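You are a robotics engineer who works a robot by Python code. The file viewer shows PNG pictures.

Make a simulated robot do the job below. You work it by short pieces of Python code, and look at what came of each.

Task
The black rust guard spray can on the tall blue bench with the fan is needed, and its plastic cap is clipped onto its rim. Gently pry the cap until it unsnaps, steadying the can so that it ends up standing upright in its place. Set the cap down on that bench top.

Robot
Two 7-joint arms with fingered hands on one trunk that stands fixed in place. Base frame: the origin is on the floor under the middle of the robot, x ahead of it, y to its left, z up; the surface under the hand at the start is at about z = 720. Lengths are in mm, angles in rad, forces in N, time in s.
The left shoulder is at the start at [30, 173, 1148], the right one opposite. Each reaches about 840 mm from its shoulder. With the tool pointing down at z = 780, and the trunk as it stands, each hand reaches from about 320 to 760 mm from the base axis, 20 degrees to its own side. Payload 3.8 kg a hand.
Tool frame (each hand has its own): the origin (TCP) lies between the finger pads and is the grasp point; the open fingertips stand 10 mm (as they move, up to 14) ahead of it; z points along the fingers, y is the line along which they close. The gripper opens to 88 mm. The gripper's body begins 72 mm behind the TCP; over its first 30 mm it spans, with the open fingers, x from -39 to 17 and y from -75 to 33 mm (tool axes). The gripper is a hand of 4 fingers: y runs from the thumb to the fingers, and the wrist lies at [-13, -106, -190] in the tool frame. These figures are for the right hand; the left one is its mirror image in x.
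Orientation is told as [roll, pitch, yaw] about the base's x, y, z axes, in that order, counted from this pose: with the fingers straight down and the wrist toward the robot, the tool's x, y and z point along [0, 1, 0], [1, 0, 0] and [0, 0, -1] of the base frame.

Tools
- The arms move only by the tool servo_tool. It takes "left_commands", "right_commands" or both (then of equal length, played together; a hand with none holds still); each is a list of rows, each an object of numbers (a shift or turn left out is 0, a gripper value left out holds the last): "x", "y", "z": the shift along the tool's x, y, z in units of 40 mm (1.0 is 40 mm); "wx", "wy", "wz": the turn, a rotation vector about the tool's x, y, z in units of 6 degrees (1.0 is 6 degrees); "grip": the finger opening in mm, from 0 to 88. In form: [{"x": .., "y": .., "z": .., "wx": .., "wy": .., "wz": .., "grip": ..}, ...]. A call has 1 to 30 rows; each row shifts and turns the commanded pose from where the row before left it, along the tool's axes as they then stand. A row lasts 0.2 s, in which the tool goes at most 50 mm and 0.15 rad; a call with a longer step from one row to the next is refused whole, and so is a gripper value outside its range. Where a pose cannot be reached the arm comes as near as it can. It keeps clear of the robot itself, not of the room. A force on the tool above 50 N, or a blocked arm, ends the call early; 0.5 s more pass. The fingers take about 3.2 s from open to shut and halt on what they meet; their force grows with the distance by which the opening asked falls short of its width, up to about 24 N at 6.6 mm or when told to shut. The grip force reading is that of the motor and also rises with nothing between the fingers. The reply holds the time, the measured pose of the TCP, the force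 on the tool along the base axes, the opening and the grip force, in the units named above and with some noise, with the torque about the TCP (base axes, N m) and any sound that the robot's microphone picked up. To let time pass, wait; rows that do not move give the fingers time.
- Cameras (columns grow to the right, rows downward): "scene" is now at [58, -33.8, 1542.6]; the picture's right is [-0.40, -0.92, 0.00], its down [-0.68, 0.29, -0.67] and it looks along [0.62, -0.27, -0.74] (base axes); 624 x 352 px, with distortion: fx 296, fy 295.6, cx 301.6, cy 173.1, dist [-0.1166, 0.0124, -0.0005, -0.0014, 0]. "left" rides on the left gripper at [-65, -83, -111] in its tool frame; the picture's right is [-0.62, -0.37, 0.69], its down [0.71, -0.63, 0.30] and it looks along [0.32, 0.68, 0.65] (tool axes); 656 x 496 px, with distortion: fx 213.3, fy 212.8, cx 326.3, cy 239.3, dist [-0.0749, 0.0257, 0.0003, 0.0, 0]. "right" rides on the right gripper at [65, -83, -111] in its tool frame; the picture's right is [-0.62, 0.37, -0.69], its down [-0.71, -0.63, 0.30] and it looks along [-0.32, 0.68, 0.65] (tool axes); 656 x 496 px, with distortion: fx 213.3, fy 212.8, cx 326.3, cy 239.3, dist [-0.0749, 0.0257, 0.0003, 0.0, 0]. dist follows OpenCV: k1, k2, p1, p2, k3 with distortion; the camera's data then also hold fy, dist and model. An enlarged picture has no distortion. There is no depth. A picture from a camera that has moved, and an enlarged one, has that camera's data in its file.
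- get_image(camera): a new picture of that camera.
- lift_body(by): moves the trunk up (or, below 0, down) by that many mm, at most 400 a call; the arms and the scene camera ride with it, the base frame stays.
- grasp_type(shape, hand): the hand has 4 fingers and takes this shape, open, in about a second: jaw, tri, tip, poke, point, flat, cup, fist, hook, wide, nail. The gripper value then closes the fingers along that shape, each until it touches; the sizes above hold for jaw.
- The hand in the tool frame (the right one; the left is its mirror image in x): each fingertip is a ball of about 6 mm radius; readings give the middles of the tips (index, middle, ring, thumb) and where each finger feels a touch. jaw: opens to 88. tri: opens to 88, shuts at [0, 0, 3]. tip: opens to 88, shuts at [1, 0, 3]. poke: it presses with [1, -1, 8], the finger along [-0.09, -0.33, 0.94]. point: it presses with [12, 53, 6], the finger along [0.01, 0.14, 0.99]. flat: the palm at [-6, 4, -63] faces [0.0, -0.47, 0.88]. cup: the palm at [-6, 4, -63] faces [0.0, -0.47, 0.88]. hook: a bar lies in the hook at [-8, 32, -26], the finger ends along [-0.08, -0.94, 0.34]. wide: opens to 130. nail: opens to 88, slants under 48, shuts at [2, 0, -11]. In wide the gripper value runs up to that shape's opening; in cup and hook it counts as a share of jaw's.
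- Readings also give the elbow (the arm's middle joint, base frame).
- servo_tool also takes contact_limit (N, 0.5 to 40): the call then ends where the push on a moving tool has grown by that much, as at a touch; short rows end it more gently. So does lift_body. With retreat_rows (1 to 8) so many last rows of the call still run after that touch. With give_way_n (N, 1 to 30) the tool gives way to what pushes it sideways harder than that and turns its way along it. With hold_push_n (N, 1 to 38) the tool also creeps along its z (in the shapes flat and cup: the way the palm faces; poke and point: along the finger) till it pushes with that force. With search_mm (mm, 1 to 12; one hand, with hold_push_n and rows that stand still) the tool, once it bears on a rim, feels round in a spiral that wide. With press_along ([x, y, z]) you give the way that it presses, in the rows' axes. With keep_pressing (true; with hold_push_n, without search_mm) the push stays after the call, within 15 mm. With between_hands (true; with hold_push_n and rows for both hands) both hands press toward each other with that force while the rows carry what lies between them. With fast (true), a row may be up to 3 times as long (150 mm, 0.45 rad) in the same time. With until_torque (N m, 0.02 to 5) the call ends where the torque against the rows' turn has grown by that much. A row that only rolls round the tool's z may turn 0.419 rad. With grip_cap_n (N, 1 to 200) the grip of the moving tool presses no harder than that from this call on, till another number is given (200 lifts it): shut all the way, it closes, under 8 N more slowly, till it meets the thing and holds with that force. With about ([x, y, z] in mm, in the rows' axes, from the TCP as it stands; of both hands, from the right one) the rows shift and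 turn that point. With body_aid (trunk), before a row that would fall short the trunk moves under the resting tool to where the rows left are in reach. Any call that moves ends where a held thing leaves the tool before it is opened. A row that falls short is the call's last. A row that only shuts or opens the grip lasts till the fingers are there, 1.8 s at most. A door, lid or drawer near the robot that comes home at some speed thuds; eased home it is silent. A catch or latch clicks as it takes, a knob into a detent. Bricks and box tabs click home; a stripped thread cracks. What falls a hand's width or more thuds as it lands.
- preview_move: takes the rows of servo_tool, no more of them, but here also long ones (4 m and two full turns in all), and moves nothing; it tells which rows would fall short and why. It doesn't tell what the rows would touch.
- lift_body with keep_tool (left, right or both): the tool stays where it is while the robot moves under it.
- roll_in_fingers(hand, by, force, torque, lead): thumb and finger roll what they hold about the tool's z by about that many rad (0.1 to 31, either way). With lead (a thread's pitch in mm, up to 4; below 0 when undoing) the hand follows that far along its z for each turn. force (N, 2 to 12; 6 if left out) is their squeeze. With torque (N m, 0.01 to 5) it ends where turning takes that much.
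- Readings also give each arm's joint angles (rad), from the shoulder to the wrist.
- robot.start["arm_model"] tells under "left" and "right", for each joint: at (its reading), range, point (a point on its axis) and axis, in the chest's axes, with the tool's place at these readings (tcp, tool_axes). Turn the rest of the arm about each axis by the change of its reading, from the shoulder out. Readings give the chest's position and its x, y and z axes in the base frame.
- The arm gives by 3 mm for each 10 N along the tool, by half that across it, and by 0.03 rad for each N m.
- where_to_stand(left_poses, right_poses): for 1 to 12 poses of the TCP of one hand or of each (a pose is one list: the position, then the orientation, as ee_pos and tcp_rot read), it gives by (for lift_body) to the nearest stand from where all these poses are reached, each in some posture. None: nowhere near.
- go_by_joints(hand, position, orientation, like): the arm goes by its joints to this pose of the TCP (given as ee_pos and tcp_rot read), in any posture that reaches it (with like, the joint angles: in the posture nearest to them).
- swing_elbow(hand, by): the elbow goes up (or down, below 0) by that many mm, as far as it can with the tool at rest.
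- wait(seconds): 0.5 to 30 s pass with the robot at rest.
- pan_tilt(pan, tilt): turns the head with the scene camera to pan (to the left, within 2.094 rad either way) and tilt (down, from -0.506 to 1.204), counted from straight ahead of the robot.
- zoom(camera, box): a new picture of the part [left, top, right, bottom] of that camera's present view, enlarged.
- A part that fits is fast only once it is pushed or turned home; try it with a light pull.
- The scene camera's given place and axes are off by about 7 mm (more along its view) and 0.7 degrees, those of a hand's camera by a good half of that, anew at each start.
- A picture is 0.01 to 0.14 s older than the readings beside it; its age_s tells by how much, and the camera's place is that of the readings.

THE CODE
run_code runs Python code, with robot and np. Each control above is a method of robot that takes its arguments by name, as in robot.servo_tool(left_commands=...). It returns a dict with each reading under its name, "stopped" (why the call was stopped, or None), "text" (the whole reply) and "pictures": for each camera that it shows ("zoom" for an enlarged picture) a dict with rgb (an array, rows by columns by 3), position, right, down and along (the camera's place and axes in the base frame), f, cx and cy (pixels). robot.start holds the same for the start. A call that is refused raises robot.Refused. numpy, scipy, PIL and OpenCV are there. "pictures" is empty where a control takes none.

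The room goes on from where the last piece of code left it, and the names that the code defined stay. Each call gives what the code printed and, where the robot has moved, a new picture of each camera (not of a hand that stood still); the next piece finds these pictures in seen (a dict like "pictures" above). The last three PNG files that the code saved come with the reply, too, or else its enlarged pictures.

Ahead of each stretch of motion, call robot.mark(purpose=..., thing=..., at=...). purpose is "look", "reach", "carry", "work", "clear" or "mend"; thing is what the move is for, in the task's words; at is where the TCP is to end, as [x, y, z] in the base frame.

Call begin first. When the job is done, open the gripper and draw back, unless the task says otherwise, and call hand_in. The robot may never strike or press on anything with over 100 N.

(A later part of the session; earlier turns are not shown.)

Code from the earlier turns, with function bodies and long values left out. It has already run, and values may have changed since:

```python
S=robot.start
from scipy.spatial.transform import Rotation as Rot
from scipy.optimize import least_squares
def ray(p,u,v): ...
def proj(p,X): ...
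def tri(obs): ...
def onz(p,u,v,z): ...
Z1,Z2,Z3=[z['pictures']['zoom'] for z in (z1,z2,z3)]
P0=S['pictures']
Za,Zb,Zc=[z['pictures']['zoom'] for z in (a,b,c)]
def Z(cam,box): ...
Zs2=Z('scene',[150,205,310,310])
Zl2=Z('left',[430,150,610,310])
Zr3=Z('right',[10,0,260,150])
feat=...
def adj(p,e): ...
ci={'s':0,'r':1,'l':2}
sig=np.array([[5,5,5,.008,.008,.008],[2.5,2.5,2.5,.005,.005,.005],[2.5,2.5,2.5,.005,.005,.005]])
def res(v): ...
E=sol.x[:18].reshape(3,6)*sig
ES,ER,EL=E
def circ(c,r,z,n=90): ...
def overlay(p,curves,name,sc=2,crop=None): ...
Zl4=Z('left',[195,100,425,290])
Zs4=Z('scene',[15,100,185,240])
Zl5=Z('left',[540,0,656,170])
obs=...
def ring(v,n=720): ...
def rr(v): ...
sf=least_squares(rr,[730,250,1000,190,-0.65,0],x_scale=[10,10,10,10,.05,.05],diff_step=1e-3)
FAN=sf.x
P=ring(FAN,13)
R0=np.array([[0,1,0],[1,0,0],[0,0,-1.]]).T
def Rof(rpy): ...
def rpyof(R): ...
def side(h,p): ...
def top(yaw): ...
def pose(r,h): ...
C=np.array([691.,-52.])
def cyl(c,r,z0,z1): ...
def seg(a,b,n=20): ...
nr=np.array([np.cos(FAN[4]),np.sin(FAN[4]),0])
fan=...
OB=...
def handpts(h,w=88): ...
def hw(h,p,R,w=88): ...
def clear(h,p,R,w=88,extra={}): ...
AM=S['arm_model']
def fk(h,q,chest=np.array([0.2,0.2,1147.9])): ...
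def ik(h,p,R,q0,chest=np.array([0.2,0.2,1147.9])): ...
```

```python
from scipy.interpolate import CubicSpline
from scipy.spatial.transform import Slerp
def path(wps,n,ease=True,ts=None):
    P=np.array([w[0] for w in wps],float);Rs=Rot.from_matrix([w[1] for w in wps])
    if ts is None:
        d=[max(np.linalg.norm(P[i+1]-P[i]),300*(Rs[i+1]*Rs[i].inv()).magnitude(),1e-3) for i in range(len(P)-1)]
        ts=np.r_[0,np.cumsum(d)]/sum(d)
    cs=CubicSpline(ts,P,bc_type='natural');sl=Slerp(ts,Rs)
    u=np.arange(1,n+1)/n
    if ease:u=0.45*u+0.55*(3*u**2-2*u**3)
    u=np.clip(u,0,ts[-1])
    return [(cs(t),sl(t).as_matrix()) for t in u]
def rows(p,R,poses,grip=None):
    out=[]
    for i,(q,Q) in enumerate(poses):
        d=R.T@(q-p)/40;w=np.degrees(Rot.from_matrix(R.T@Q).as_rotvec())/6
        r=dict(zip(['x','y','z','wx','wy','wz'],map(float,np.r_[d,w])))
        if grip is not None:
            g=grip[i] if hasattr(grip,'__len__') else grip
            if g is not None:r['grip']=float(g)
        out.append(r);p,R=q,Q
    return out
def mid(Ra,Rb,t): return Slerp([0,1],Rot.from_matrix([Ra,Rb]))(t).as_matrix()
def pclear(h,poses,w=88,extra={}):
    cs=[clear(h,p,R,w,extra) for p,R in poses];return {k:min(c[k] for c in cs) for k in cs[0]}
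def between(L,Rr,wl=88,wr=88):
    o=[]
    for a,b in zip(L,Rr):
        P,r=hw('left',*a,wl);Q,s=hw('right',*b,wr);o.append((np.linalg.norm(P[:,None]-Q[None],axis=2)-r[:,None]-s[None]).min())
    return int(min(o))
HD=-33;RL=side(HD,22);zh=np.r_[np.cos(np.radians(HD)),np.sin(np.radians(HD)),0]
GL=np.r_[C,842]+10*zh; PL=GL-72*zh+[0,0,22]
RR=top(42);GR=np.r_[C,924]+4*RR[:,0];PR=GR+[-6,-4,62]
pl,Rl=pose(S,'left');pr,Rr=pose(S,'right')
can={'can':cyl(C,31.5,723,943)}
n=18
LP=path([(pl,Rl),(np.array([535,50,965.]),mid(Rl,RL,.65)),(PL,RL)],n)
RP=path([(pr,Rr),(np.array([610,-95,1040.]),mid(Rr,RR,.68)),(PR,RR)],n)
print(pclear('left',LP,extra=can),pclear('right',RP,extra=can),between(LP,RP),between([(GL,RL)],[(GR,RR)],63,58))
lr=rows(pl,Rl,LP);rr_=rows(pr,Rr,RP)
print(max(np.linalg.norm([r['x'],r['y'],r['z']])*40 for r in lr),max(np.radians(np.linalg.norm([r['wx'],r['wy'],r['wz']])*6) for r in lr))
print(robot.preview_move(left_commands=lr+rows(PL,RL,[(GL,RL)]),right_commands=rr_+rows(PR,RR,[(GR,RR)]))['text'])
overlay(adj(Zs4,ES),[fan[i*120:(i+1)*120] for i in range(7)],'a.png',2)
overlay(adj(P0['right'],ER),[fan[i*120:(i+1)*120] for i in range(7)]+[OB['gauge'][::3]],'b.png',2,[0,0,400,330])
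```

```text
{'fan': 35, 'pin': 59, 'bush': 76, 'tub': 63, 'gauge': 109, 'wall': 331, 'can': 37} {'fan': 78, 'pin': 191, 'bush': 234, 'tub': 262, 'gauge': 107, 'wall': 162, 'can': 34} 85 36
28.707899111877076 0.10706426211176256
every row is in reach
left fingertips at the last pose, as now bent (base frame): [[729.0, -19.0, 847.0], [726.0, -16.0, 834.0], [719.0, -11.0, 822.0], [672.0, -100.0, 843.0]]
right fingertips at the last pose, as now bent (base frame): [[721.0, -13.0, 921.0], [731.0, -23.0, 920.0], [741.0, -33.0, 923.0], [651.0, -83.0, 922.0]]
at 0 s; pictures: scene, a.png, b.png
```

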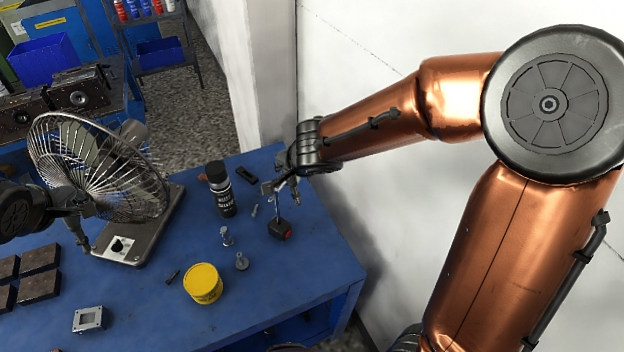

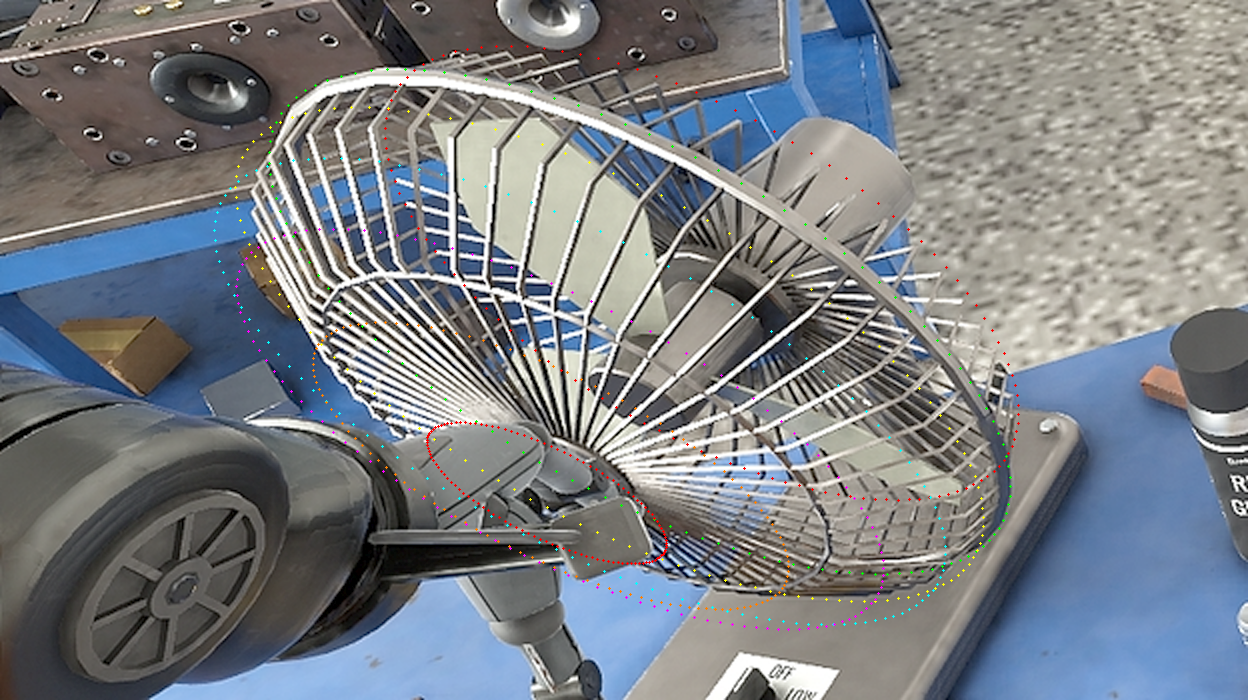

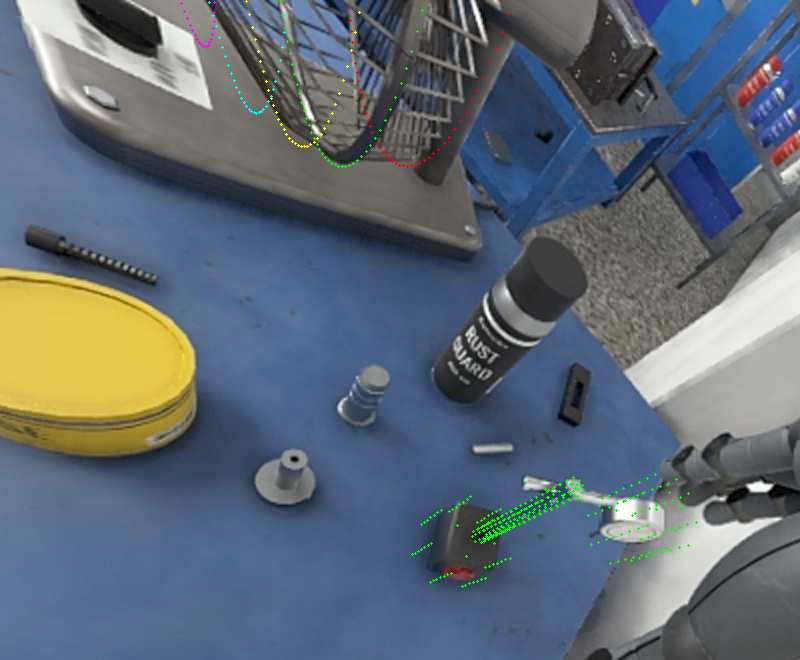

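```python
LP=path([(pl,Rl),(np.array([528,42,965.]),mid(Rl,RL,.65)),(PL,RL)],n)
print(pclear('left',LP,extra=can),between(LP,RP))
robot.mark(purpose='reach',thing='rust guard spray can',at=GL.round(0).tolist())
r=robot.servo_tool(left_commands=rows(pl,Rl,LP),right_commands=rows(pr,Rr,RP))
print(r['text']);print(PL,rpyof(RL),PR,rpyof(RR))
```

```text
{'fan': 41, 'pin': 59, 'bush': 76, 'tub': 63, 'gauge': 109, 'wall': 331, 'can': 37} 85
time: 5.8
left_ee_pos: [641.2, -18.9, 863.6]
left_tcp_rot: [-1.183, 0.0, 0.992]
left_contact_force: [-0.4, -0.5, -0.1]
left_torque: [-0.03, 0.0, 0.0]
left_width: 87.7
left_grasp_force: 0.0
left_shape: jaw
left_fingertips: [[-5.6, 48.6, 2.1], [9.2, 50.3, 2.1], [22.7, 50.0, 0.5], [0.6, -50.7, 1.0]]
left_joint angles: [-0.682, 1.559, -0.576, 1.543, 0.691, -0.876, 1.391]
left_elbow: [292.3, -15.2, 1190.4]
right_ee_pos: [680.3, -54.8, 985.5]
right_tcp_rot: [0.003, 0.003, 0.732]
right_contact_force: [-0.6, -0.4, -1.0]
right_torque: [-0.01, -0.02, -0.01]
right_width: 87.7
right_grasp_force: 0.1
right_shape: jaw
right_fingertips: [[4.6, 49.2, 1.8], [-8.5, 49.8, 3.4], [-23.4, 50.5, 0.5], [0.5, -50.7, 0.6]]
right_joint angles: [0.18, 1.164, 0.613, 0.963, -0.7, 0.7, -0.401]
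right_elbow: [337.0, -243.0, 1233.1]
left joints allow a turn about the tool's z of: [5.76, -6.283]
right joints allow a turn about the tool's z of: [1.222, -0.349]
trunk travel left (down, up): [-155.0, 435.0]
chest position: [0.3, 0.1, 1148.4]
chest axes: [[1.0, 0.0, -0.0003], [0.0, 1.0, 0.0001], [0.0003, -0.0001, 1.0]]
head pan, tilt: [-0.41, 0.831]
[639.00242479 -18.23237983 864.        ] [-1.18682389  0.          0.99483767] [682.32347757 -53.0274207  986.        ] [0.         0.         0.73303829]
at 6 s; pictures: scene, right, left
```

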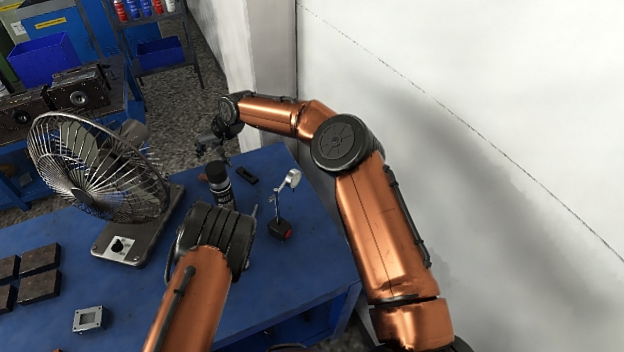

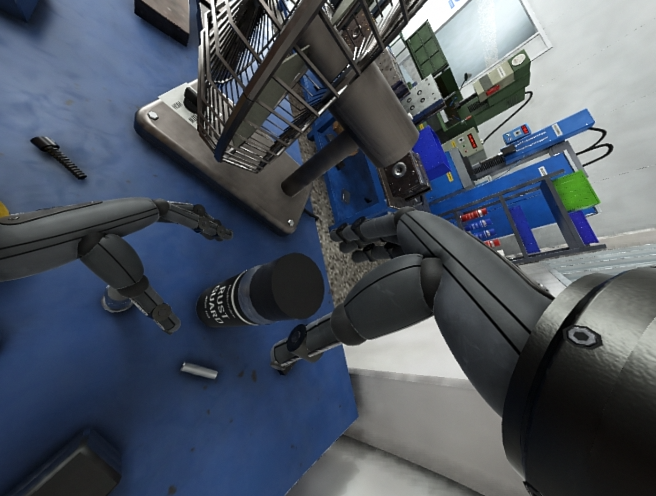

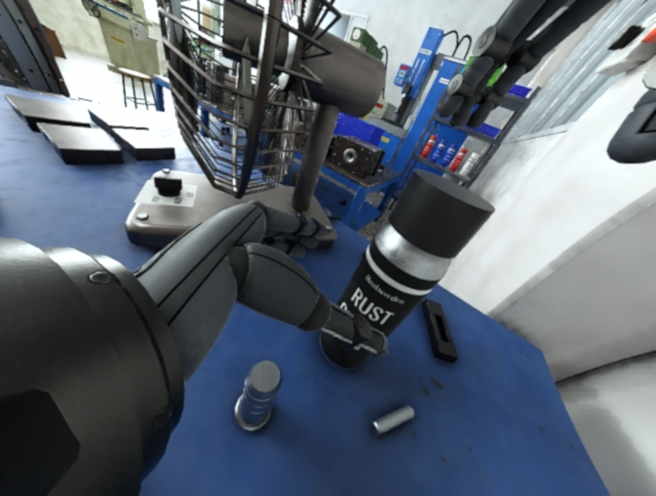

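```python
def hadj(p,h,r):
    e={'left':EL,'right':ER}[h];Rn=pose(r,h)[1]@pose(S,h)[1].T
    return adj(p,np.r_[Rn@e[:3],Rn@e[3:]])
Zr6=Z('right',[185,230,335,345]);Zl6=Z('left',[305,160,505,380])
cs=[circ(C,29,943),circ(C,29,903),circ(C,31.5,885),circ(C,31.5,725)]
overlay(hadj(Zr6,'right',r),cs,'a.png',2);overlay(hadj(Zl6,'left',r),cs,'b.png',2)
r1=r;seen1=dict(seen)
```

```text
at 6 s; pictures: a.png, b.png
```

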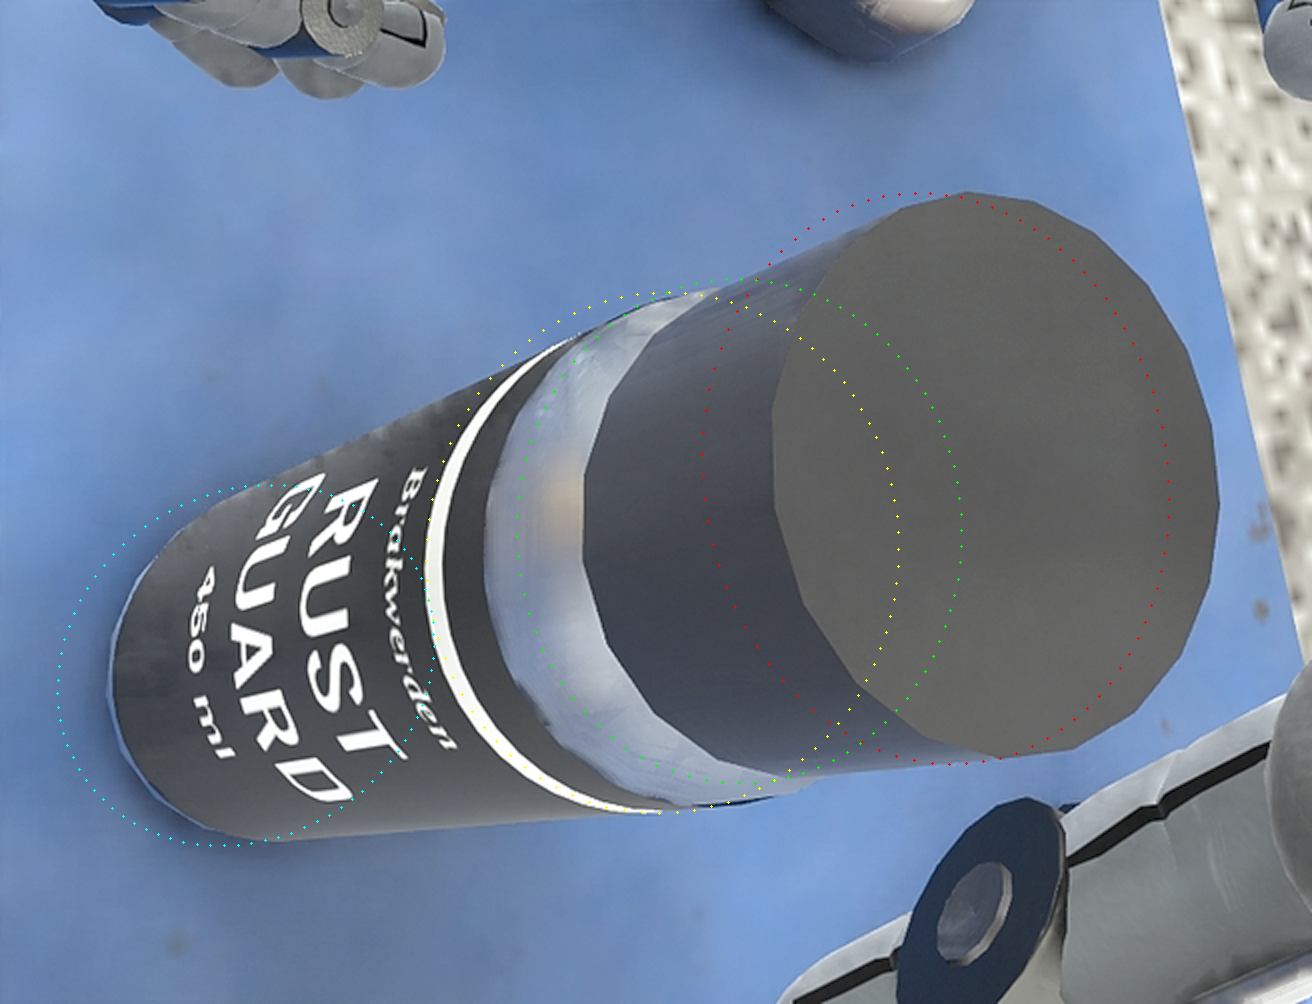

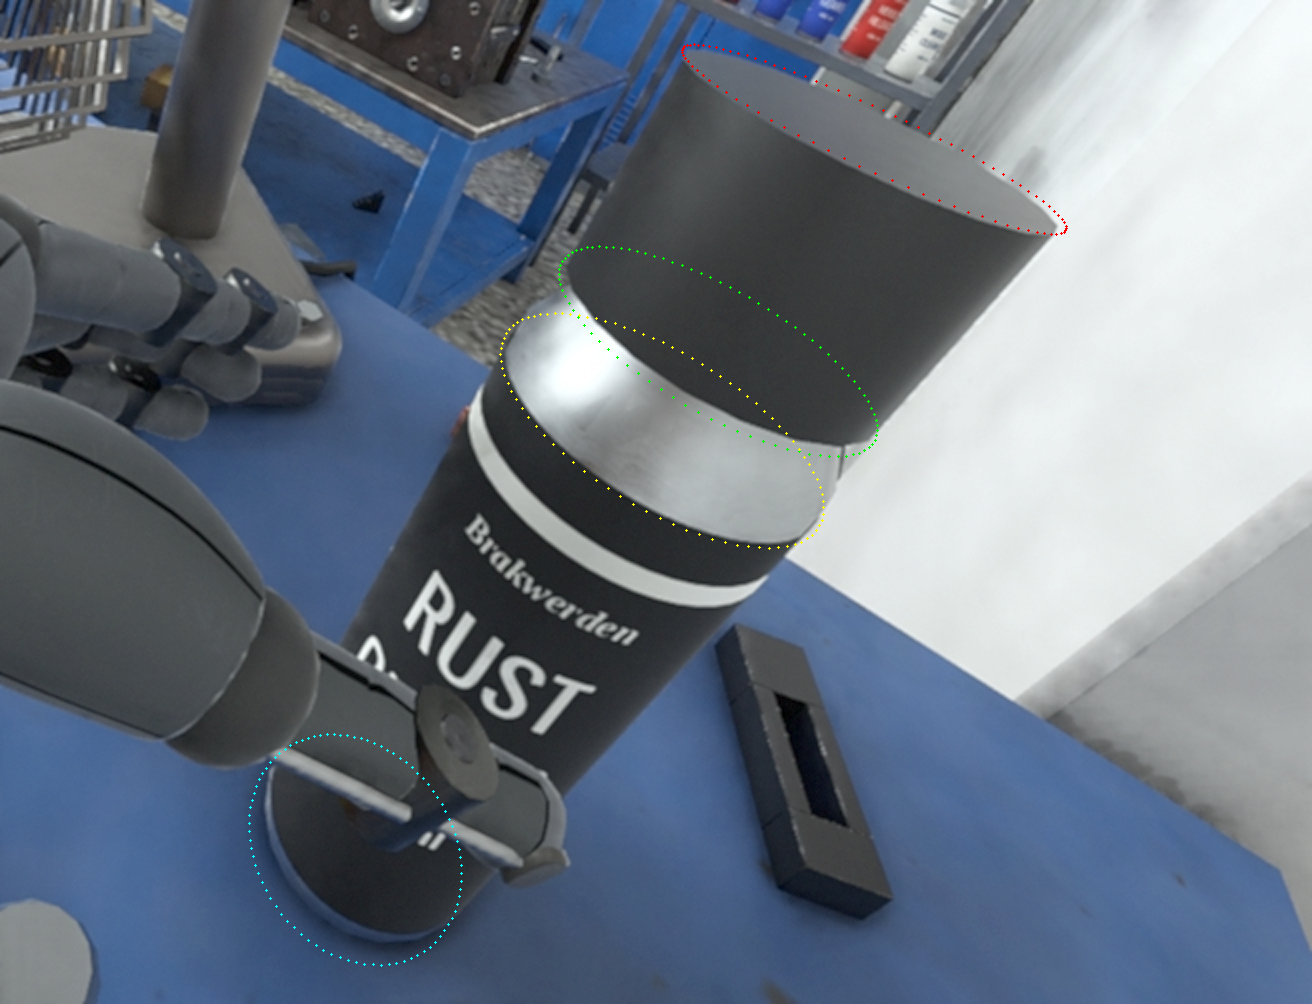

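```python
Zr7=Z('right',[20,90,310,260]);Zr8=Z('right',[140,205,400,400]);Zl7=Z('left',[225,290,475,445])
```

```text
at 6 s; pictures: 023_zoom.png, 024_zoom.png, 025_zoom.png
```

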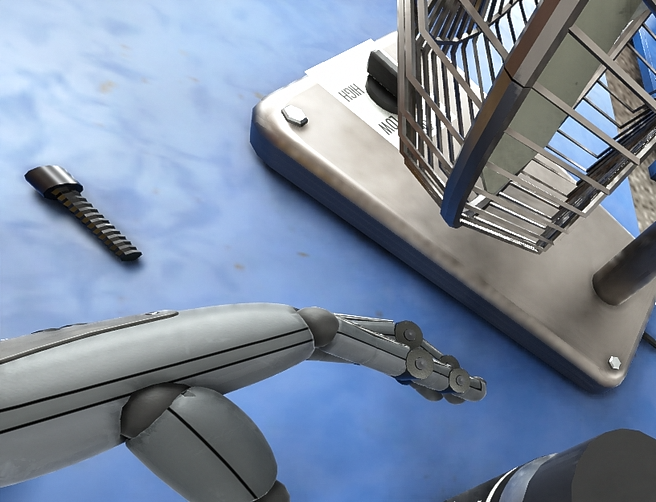

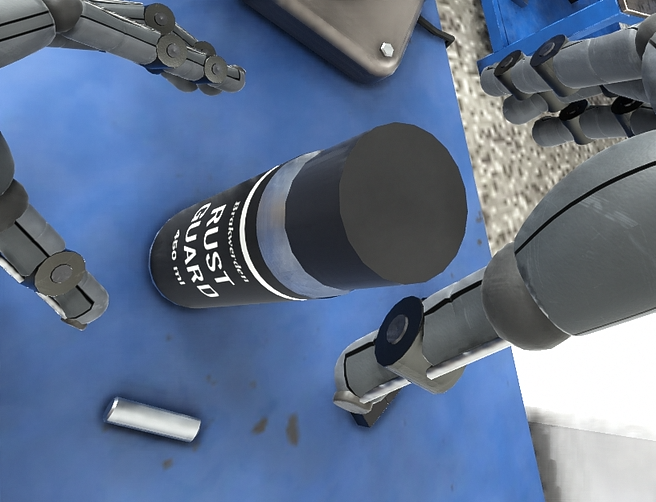

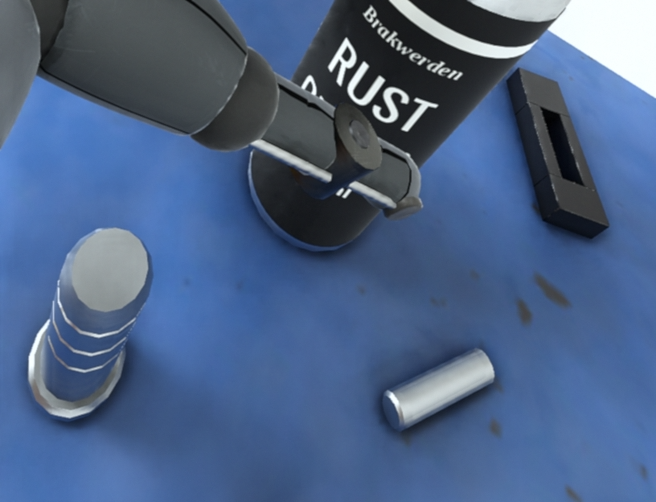

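```python
Zl8=Z('left',[115,150,345,270]);Zl9=Z('left',[420,40,656,190])
print(Zr6['position'],Zl6['position'],pose(r,'right')[0]+pose(r,'right')[1]@[65,-83,-111],pose(r,'left')[0]+pose(r,'left')[1]@[-65,-83,-111])
for h in('left','right'):
    for rr0,pp in((S,P0[h]),(r,seen1[h])):
        p,R=pose(rr0,h);print(h,(R.T@(np.array(pp['position'])-p)).round(1),(R.T@np.array(pp['along'])).round(4),(R.T@np.array(pp['right'])).round(4))
```

```text
[ 575.6  -60.7 1096.6] [528.8 -44.6 966.1] [ 575.58920492  -61.94893452 1096.94299946] [530.35315639 -45.61645523 965.74797248]
left [ -66.4  -85.  -112.4] [0.3229 0.6858 0.6522] [-0.6198 -0.3677  0.6934]
left [ -64.6  -83.  -112.9] [0.324  0.6836 0.654 ] [-0.6205 -0.3684  0.6923]
right [  63.7  -85.  -109. ] [-0.3233  0.6826  0.6554] [-0.622   0.3687 -0.6908]
right [  65.9  -82.2 -110.7] [-0.3229  0.6843  0.6539] [-0.6207  0.3684 -0.6921]
at 6 s; pictures: 026_zoom.png, 027_zoom.png
```

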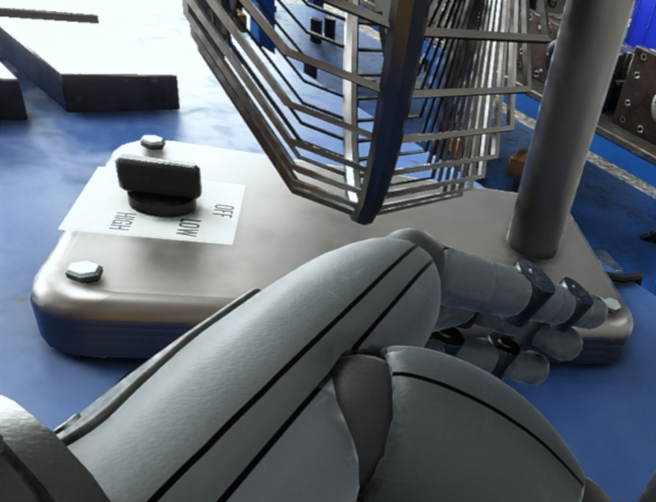

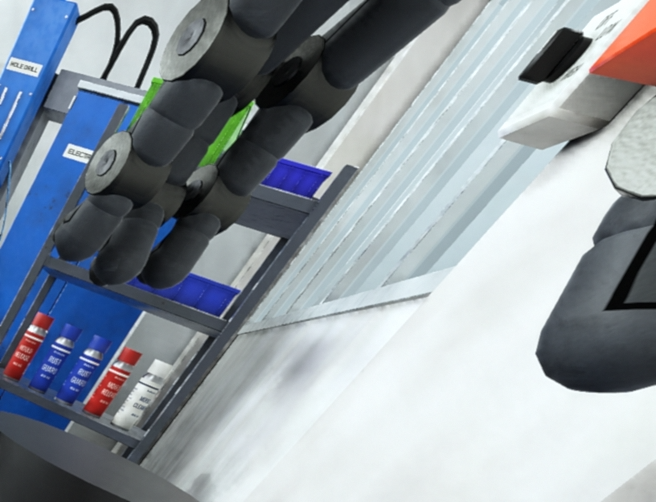

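```python
feat['stain4']=feat['stain4'][1:]
feat['rod'].append(('l',Zl5,477,52))
add={'pin':[('l',Zl7,109,270)],'boltend':[('r',Zr7,133,256)],'fs_near':[('r',Zr7,294,113),('l',Zl8,84,269)],'fs_left':[('l',Zl8,152,140)],
'fs_far':[('r',Zr8,387,49)],'lab1':[('l',Zl8,234,244)],'lab2':[('l',Zl8,246,185)],'stain1':[('r',Zr8,293,429),('l',Zl7,551,290)],'stain2':[('r',Zr8,260,426),('l',Zl7,524,312)],'stain4':[('r',Zr8,167,463),('l',Zl7,496,427)]}
for k,v in add.items():feat[k]+=v
del feat['cap']
names=list(feat)
def camR(p): return np.stack([p['right'],p['down'],p['along']],1)
REF={'s':camR(P0['scene']),'r':camR(P0['right']),'l':camR(P0['left'])}
def A(c_,p,E_=None):
    e=(E if E_ is None else E_)[ci[c_]];Rn=camR(p)@REF[c_].T
    return adj(p,np.r_[Rn@e[:3],Rn@e[3:]])
h2=lambda L:[((u+.5)/2-.5,(v+.5)/2-.5) for u,v in L]
edges=[(0,'r',Zr6,h2([(968,192),(1035,201),(1149,285),(1211,425),(1211,577),(1139,706),(1000,758),(857,691),(803,604),(773,414),(843,249)])),
(1,'r',Zr6,h2([(648,340),(607,400),(584,474),(583,556),(608,638),(656,708),(720,759)])),
(0,'l',Zl6,h2([(688,55),(760,117),(870,177),(980,222),(1056,230),(950,152),(800,77)])),
(1,'l',Zl6,h2([(568,282),(600,330),(690,394),(780,433),(850,446)])),
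(2,'r',Zr6,h2([(525,408),(497,466),(484,536),(491,610),(520,684),(562,748)])),
(2,'l',Zl6,h2([(505,355),(530,415),(600,478),(700,530),(785,543)])),
(3,'r',Zr6,h2([(138,572),(113,630),(108,680),(120,750),(160,805)])),
(3,'l',Zl7,[(249,175),(262,217),(290,243),(322,251)]),
(3,'r',Z2,[(155,372),(168,405),(195,426),(225,432)]),
(3,'l',Z3,[(315,412),(345,417),(385,404),(412,375)])]
capobs=[('s',Za,267,81),('r',Z2,412,148),('l',Z3,250,134)]
tipsL=PL+np.array(r['left_fingertips'])@RL.T;tipsR=PR+np.array(r['right_fingertips'])@RR.T
tipobs=[('r',Zr8,tipsL[0],234,79),('r',Zr8,tipsL[3],90,303),('r',Zr8,tipsR[0],495,81),('r',Zr8,tipsR[1],518,108),('r',Zr8,tipsR[2],547,131),
('l',Zl9,tipsR[0],79,237),('l',Zl9,tipsR[1],116,262),('l',Zl9,tipsR[2],165,265),('l',Zl8,tipsL[0],588,311),('l',Zl8,tipsL[1],565,344),('l',Zl8,tipsL[2],532,368)]
X0=np.array([tri([(A(o[0],o[1]),o[2],o[3]) for o in feat[n]])[0] for n in names])
def res(v):
    E_=v[:18].reshape(3,6)*sig;zt=v[18];cx,cy,rc,rb,z0,z1,z2=v[19:26];X=v[26:].reshape(-1,3);o=list(v[:18])
    for n,x in zip(names,X):
        for c_,p,u,w in feat[n]:
            o+=list((proj(A(c_,p,E_),x)[0]-[u,w])/(1.5 if 'corner' not in n else 3))
        if 'stain' in n or 'corner' in n:o.append((x[2]-zt)/.5)
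    for k,c_,p,pts in edges:
        q=proj(A(c_,p,E_),circ((cx,cy),[rc,rc,rb,rb-1][k],[z0,z1,z2,zt+1][k],361))
        for u in pts:
            i=min(np.argmin(np.linalg.norm(q-u,axis=1)),359);t=q[i+1]-q[i];t/=np.linalg.norm(t);d=u-q[i];o.append((t[0]*d[1]-t[1]*d[0])/2)
    for c_,p,u,w in capobs:o+=list((proj(A(c_,p,E_),[cx,cy,z0])[0]-[u,w])/3)
    for c_,p,x,u,w in tipobs:o+=list((proj(A(c_,p,E_),x)[0]-[u,w])/6)
    return np.array(o)
sol=least_squares(res,np.r_[(E/sig).ravel(),723,691,-52,29,31.5,943,903,885,X0.ravel()],loss='soft_l1',f_scale=2,max_nfev=40)
E=sol.x[:18].reshape(3,6)*sig;ES,ER,EL=E
np.set_printoptions(suppress=True)
print(E.round(4),sol.x[18:26].round(1),sol.cost,len(sol.fun))
for n,x in zip(names,sol.x[26:].reshape(-1,3)):
    print(n,x.round(1),[ (proj(A(c_,p),x)[0]-[u,w]).round(1).tolist() for c_,p,u,w in feat[n]])
print([(proj(A(c_,p),x)[0]-[u,w]).round(1).tolist() for c_,p,x,u,w in tipobs])
```

```text
[[-1.4081  0.1527  5.489   0.0005 -0.011  -0.0217]
 [ 1.5231  3.005  -1.2616 -0.0045 -0.0069 -0.0037]
 [-0.9932  0.9475  2.3943  0.0101  0.0002  0.003 ]] [717.2 699.6 -49.8  30.2  32.6 940.4 900.6 880.2] 33.83715796626189 224
pin [581.1 -17.  800.3] [[-1.3, -0.2], [2.4, -0.3], [-0.3, 0.4], [-0.6, 0.5]]
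bush [487.9 -35.1 789.8] [[0.0, 0.2], [0.3, -0.4], [0.3, 0.3]]
boltend [547.9 147.2 726.1] [[0.8, -0.9], [-0.8, 0.2], [-1.1, -0.0], [-0.2, 0.6]]
fs_near [617.2 254.9 761.8] [[-0.6, 0.2], [0.3, -0.6], [1.0, 0.6], [-0.4, 0.6], [0.5, -0.5]]
fs_left [706.9 382.4 762.2] [[-0.3, 0.5], [0.9, 0.5], [0.8, -0.8]]
fs_far [841.   85.8 770.5] [[2.3, -0.6], [0.4, -0.7], [-2.4, 0.7], [-2.5, 0.4]]
lab1 [686.3 255.4 757.1] [[-0.4, 0.4], [0.2, -0.1], [-0.5, -1.0], [-0.7, 0.6]]
lab2 [730.4 317.4 757.5] [[-0.7, 0.0], [-0.7, 0.2], [0.6, -0.2], [0.8, -0.4]]
stain1 [ 744.4 -174.2  717.2] [[0.3, -0.6], [-0.6, -0.3], [-0.3, 0.0], [-0.3, 0.0], [0.3, 0.1]]
stain2 [ 723.4 -163.   717.2] [[0.6, -0.1], [0.3, -0.2], [0.6, 0.0], [-0.3, -0.3], [-0.1, -0.4]]
stain3 [614.3  93.2 717.3] [[-0.3, 0.5], [0.9, 1.0], [-0.6, 1.3]]
stain4 [ 670.1 -159.8  717.2] [[-0.5, 0.5], [0.1, -1.1], [0.4, 0.2], [-0.8, -0.2]]
rod [ 548.2 -180.9  937.5] [[0.2, 0.5], [0.8, -0.6], [0.4, 0.5]]
button [ 517.6 -196.7  748.1] [[-0.6, 0.3], [0.3, 0.2]]
corner_far [ 962.6 -358.5  717.2] [[-0.9, -0.3], [1.2, -0.5]]
corner_near [ 309.2 -357.8  717.2] [[-0.3, 1.0], [0.5, -0.0]]
[[-3.8, 3.1], [-6.8, 3.4], [6.2, -1.1], [1.9, -2.4], [2.5, -1.1], [3.4, -4.2], [0.2, -4.8], [-0.7, -1.3], [3.8, 1.2], [-2.1, -2.2], [4.0, 1.7]]
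at 6 s; pictures: none, as the robot has not moved
```

```python
C=np.array([699.3,-50.]);ZT=717.5
GL=np.r_[C,840]+9*zh
GR=np.r_[C,921]+4*RR[:,0]
n=8
LP=path([(PL,RL),(GL-38*zh+[0,0,9],RL),(GL,RL)],n)
RP=path([(PR,RR),(GR+[-2,-1,32],RR),(GR,RR)],n)
can={'can':cyl(C,32.6,723,885),'cap':cyl(C,30.2,900,940)}
print(pclear('left',LP,extra=can),pclear('right',RP,extra=can),between(LP,RP))
lr=rows(PL,RL,LP);rr_=rows(PR,RR,RP)
t=robot.preview_move(left_commands=lr,right_commands=rr_)['text'];print(t)
def show(r,hs=('left','right')):
    print('\n'.join(l for l in r['text'].split('\n') if not any(l.startswith(k) for k in('chest','head','trunk','left joints','right joints','left_shape','right_shape')) and not any(l.startswith(h) for h in('left','right') if h not in hs)))
if 'every row' in t:
    robot.mark(purpose='reach',thing='rust guard spray can',at=GL.round(0).tolist())
    r=robot.servo_tool(left_commands=lr,right_commands=rr_)
    show(r)
    if r['stopped'] is None and np.linalg.norm(r['left_contact_force'])<3:
        r=robot.servo_tool(left_commands=[{'grip':54}])
        show(r)
print(GL,GR)
```

```text
{'fan': 54, 'pin': 34, 'bush': 57, 'tub': 62, 'gauge': 76, 'wall': 294, 'can': 6, 'cap': 28} {'fan': 77, 'pin': 138, 'bush': 195, 'tub': 231, 'gauge': 132, 'wall': 220, 'can': 30, 'cap': 8} 29
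every row is in reach
left fingertips at the last pose, as now bent (base frame): [[736.0, -16.0, 845.0], [733.0, -13.0, 832.0], [726.0, -9.0, 820.0], [680.0, -98.0, 841.0]]
right fingertips at the last pose, as now bent (base frame): [[730.0, -11.0, 918.0], [740.0, -21.0, 917.0], [749.0, -31.0, 920.0], [659.0, -81.0, 919.0]]
time: 8.2
left_ee_pos: [706.1, -54.6, 842.4]
left_tcp_rot: [-1.19, -0.003, 0.991]
left_contact_force: [1.1, -0.6, 0.2]
left_torque: [0.0, 0.03, 0.01]
left_width: 87.7
left_grasp_force: 0.1
left_fingertips: [[-5.6, 48.6, 2.1], [9.2, 50.3, 2.1], [22.7, 50.0, 0.5], [0.6, -50.7, 1.0]]
left_joint angles: [-0.583, 1.738, -0.6, 1.054, 0.911, -0.674, 1.117]
left_elbow: [304.1, -1.7, 1125.1]
right_ee_pos: [697.5, -48.9, 919.7]
right_tcp_rot: [0.003, 0.003, 0.732]
right_contact_force: [-0.7, -0.3, -0.9]
right_torque: [0.03, -0.01, -0.03]
right_width: 87.7
right_grasp_force: 0.1
right_fingertips: [[4.6, 49.2, 1.8], [-8.5, 49.8, 3.4], [-23.4, 50.5, 0.5], [0.5, -50.7, 0.6]]
right_joint angles: [0.161, 1.346, 0.604, 0.785, -0.698, 0.675, -0.49]
right_elbow: [351.1, -218.3, 1180.1]
time: 9.5
left_ee_pos: [706.3, -54.8, 842.5]
left_tcp_rot: [-1.19, -0.004, 0.991]
left_contact_force: [0.6, -0.6, 0.4]
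left_mean force: [-0.05, -0.17, -0.11]
left_torque: [0.02, -0.03, 0.01]
left_width: 54.1
left_grasp_force: 5.3
left_fingertips: [[-4.7, 33.4, 4.2], [9.1, 34.6, 3.3], [23.3, 36.6, -0.5], [0.0, -32.9, 3.1]]
left_touch: [[-4.8, 28.7, 2.7], [10.5, 30.7, 3.3], [24.2, 31.1, -1.5], [-0.3, -30.2, -4.5]]
left_joint angles: [-0.583, 1.738, -0.602, 1.052, 0.913, -0.674, 1.115]
left_elbow: [302.9, 0.6, 1127.3]
right_ee_pos: [697.1, -48.9, 920.2]
right_tcp_rot: [0.003, 0.003, 0.732]
right_contact_force: [-0.4, -0.4, -0.9]
right_mean force: [-0.08, -0.03, 0.07]
right_torque: [0.03, 0.04, 0.02]
right_width: 87.7
right_grasp_force: 0.0
right_fingertips: [[4.6, 49.2, 1.8], [-8.5, 49.8, 3.4], [-23.4, 50.5, 0.5], [0.5, -50.7, 0.6]]
right_joint angles: [0.162, 1.342, 0.604, 0.791, -0.7, 0.674, -0.487]
right_elbow: [352.4, -217.7, 1177.8]
[706.84803511 -54.90175132 840.        ] [696.62347757 -47.0274207  921.        ]
at 10 s; pictures: scene, right, left
```

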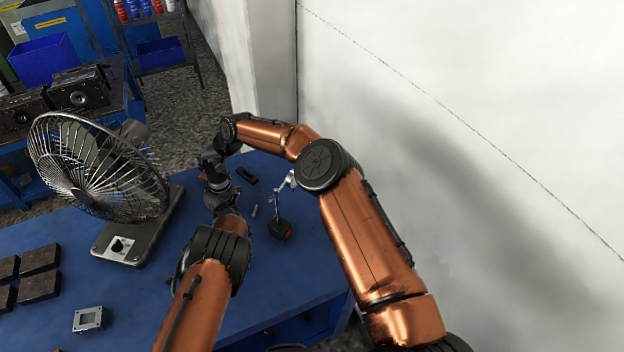

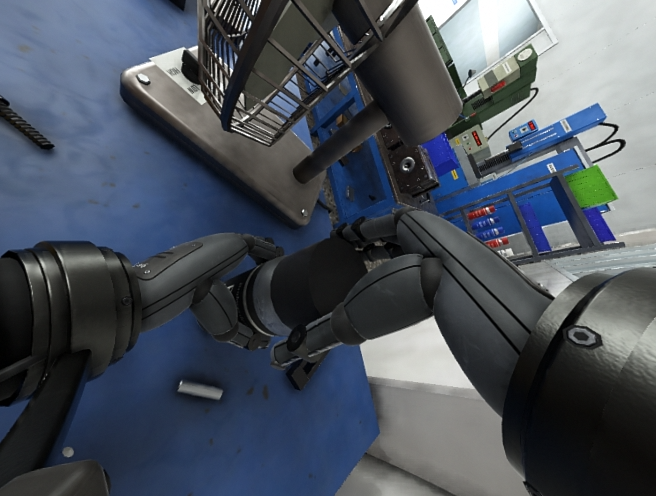

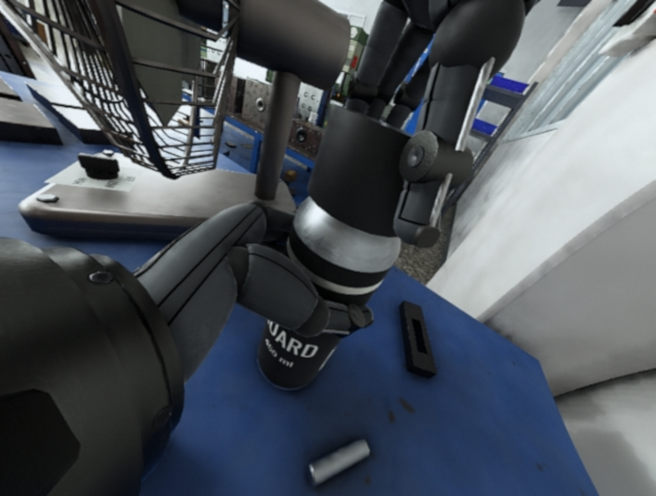

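```python
robot.mark(purpose='reach',thing='plastic cap of the spray can',at=GR.round(0).tolist())
r=robot.servo_tool(left_commands=[{'grip':40}],right_commands=[{'grip':38}])
show(r)
Zl10=Z('left',[250,70,480,400]);Zr10=Z('right',[190,190,420,390])
```

```text
time: 11.0
left_ee_pos: [706.6, -55.0, 842.5]
left_tcp_rot: [-1.19, -0.004, 0.991]
left_contact_force: [1.6, -0.7, 0.3]
left_mean force: [1.04, -0.82, -0.01]
left_torque: [0.09, -0.06, -0.02]
left_width: 49.1
left_grasp_force: 23.7
left_fingertips: [[-5.0, 33.6, 3.2], [9.3, 33.9, 4.3], [23.2, 35.8, -0.1], [0.3, -32.2, 2.0]]
left_touch: [[-5.1, 29.8, 2.3], [10.1, 30.8, 2.1], [23.5, 32.0, -1.1], [0.2, -30.1, -3.3]]
left_joint angles: [-0.581, 1.738, -0.602, 1.051, 0.913, -0.674, 1.114]
left_elbow: [302.7, -2.5, 1123.2]
right_ee_pos: [695.9, -46.1, 920.2]
right_tcp_rot: [0.004, 0.003, 0.732]
right_contact_force: [-0.8, 1.0, 0.7]
right_mean force: [-0.54, 0.09, -0.02]
right_torque: [0.02, 0.02, 0.03]
right_width: 45.8
right_grasp_force: 23.6
right_fingertips: [[4.8, 30.5, 2.9], [-10.5, 32.1, 3.0], [-23.7, 27.8, 0.1], [0.5, -31.8, 2.8]]
right_touch: [[4.1, 28.3, 3.2], [-7.5, 28.9, 2.6], [-22.2, 24.1, -0.1], [-0.7, -27.4, 3.4]]
right_joint angles: [0.162, 1.342, 0.604, 0.791, -0.7, 0.674, -0.487]
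right_elbow: [352.4, -217.7, 1177.8]
at 11 s; pictures: scene, right, left, 033_zoom.png, 034_zoom.png
```

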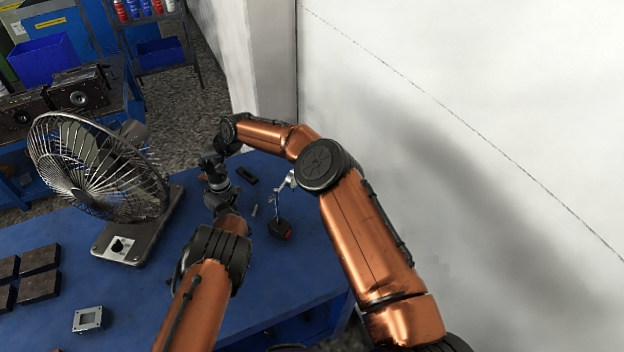

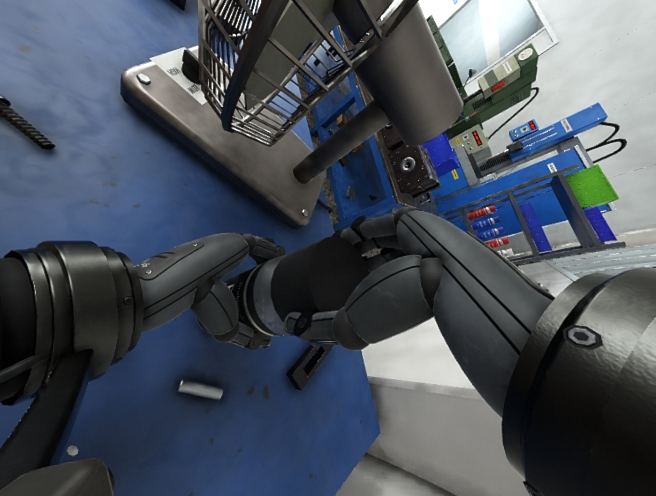

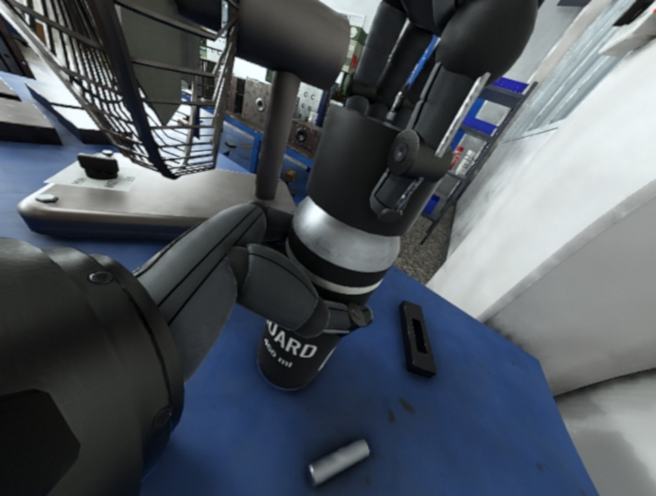

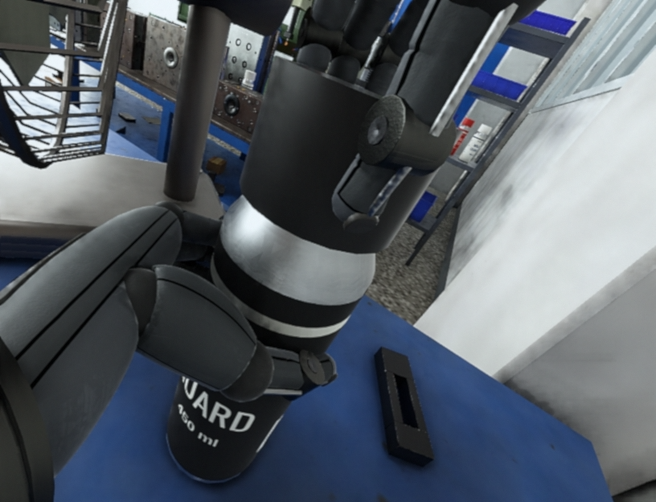

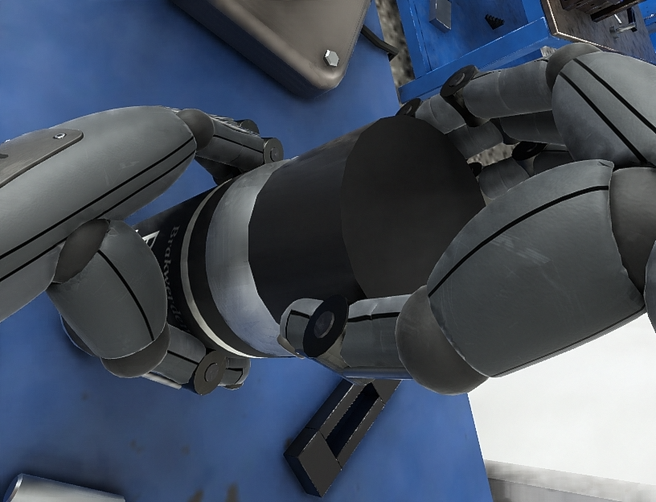

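```python
piv=np.array([-4,-30,20.]);PV=GR+RR@piv
def pry(a,l):
    Q=RR@Rot.from_rotvec([-np.radians(a),0,0]).as_matrix();return PV+[0,0,l]-Q@piv,Q
PP=[pry(a,a*0.25) for a in np.arange(1,9)*1.0]
robot.mark(purpose='work',thing='plastic cap of the spray can',at=PP[-1][0].round(0).tolist())
r=robot.servo_tool(right_commands=rows(GR,RR,PP),contact_limit=25)
show(r);print(r['stopped'],PP[-1][0],rpyof(PP[-1][1]))
Zl11=Z('left',[250,70,480,400]);Zr11=Z('right',[190,190,420,390])
```

```text
time: 13.0
left_ee_pos: [706.2, -54.5, 842.4]
left_tcp_rot: [-1.19, -0.004, 0.991]
left_contact_force: [0.8, 0.6, 0.6]
left_torque: [0.06, -0.04, -0.02]
left_width: 48.6
left_grasp_force: 24.3
left_fingertips: [[-5.0, 32.6, 3.1], [9.3, 33.9, 4.3], [23.2, 35.8, -0.1], [0.3, -32.2, 2.0]]
left_touch: [[-5.5, 29.6, 2.0], [9.8, 30.4, 3.6], [22.9, 32.1, -0.9], [0.1, -29.5, -5.5]]
left_joint angles: [-0.583, 1.738, -0.602, 1.052, 0.913, -0.674, 1.115]
left_elbow: [302.7, -0.9, 1127.5]
right_ee_pos: [694.9, -51.1, 928.3]
right_tcp_rot: [-0.004, -0.141, 0.73]
right_contact_force: [-0.3, -0.5, -0.2]
right_torque: [-0.02, -0.01, 0.01]
right_width: 44.6
right_grasp_force: 24.0
right_fingertips: [[5.3, 29.5, 3.1], [-10.5, 32.1, 3.0], [-23.2, 26.7, 0.3], [0.1, -31.4, 3.4]]
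right_touch: [[4.5, 28.4, 3.0], [-8.2, 29.1, 2.8], [-21.6, 24.0, 0.0], [-1.6, -28.6, 2.4]]
right_joint angles: [0.267, 1.269, 0.639, 1.011, -0.702, 0.457, -0.492]
right_elbow: [342.5, -253.5, 1190.7]
heard: pop
None [694.33799515 -49.08527832 926.9805544 ] [-0.         -0.13962634  0.73303829]
at 13 s; pictures: scene, right, 037_zoom.png, 038_zoom.png
```

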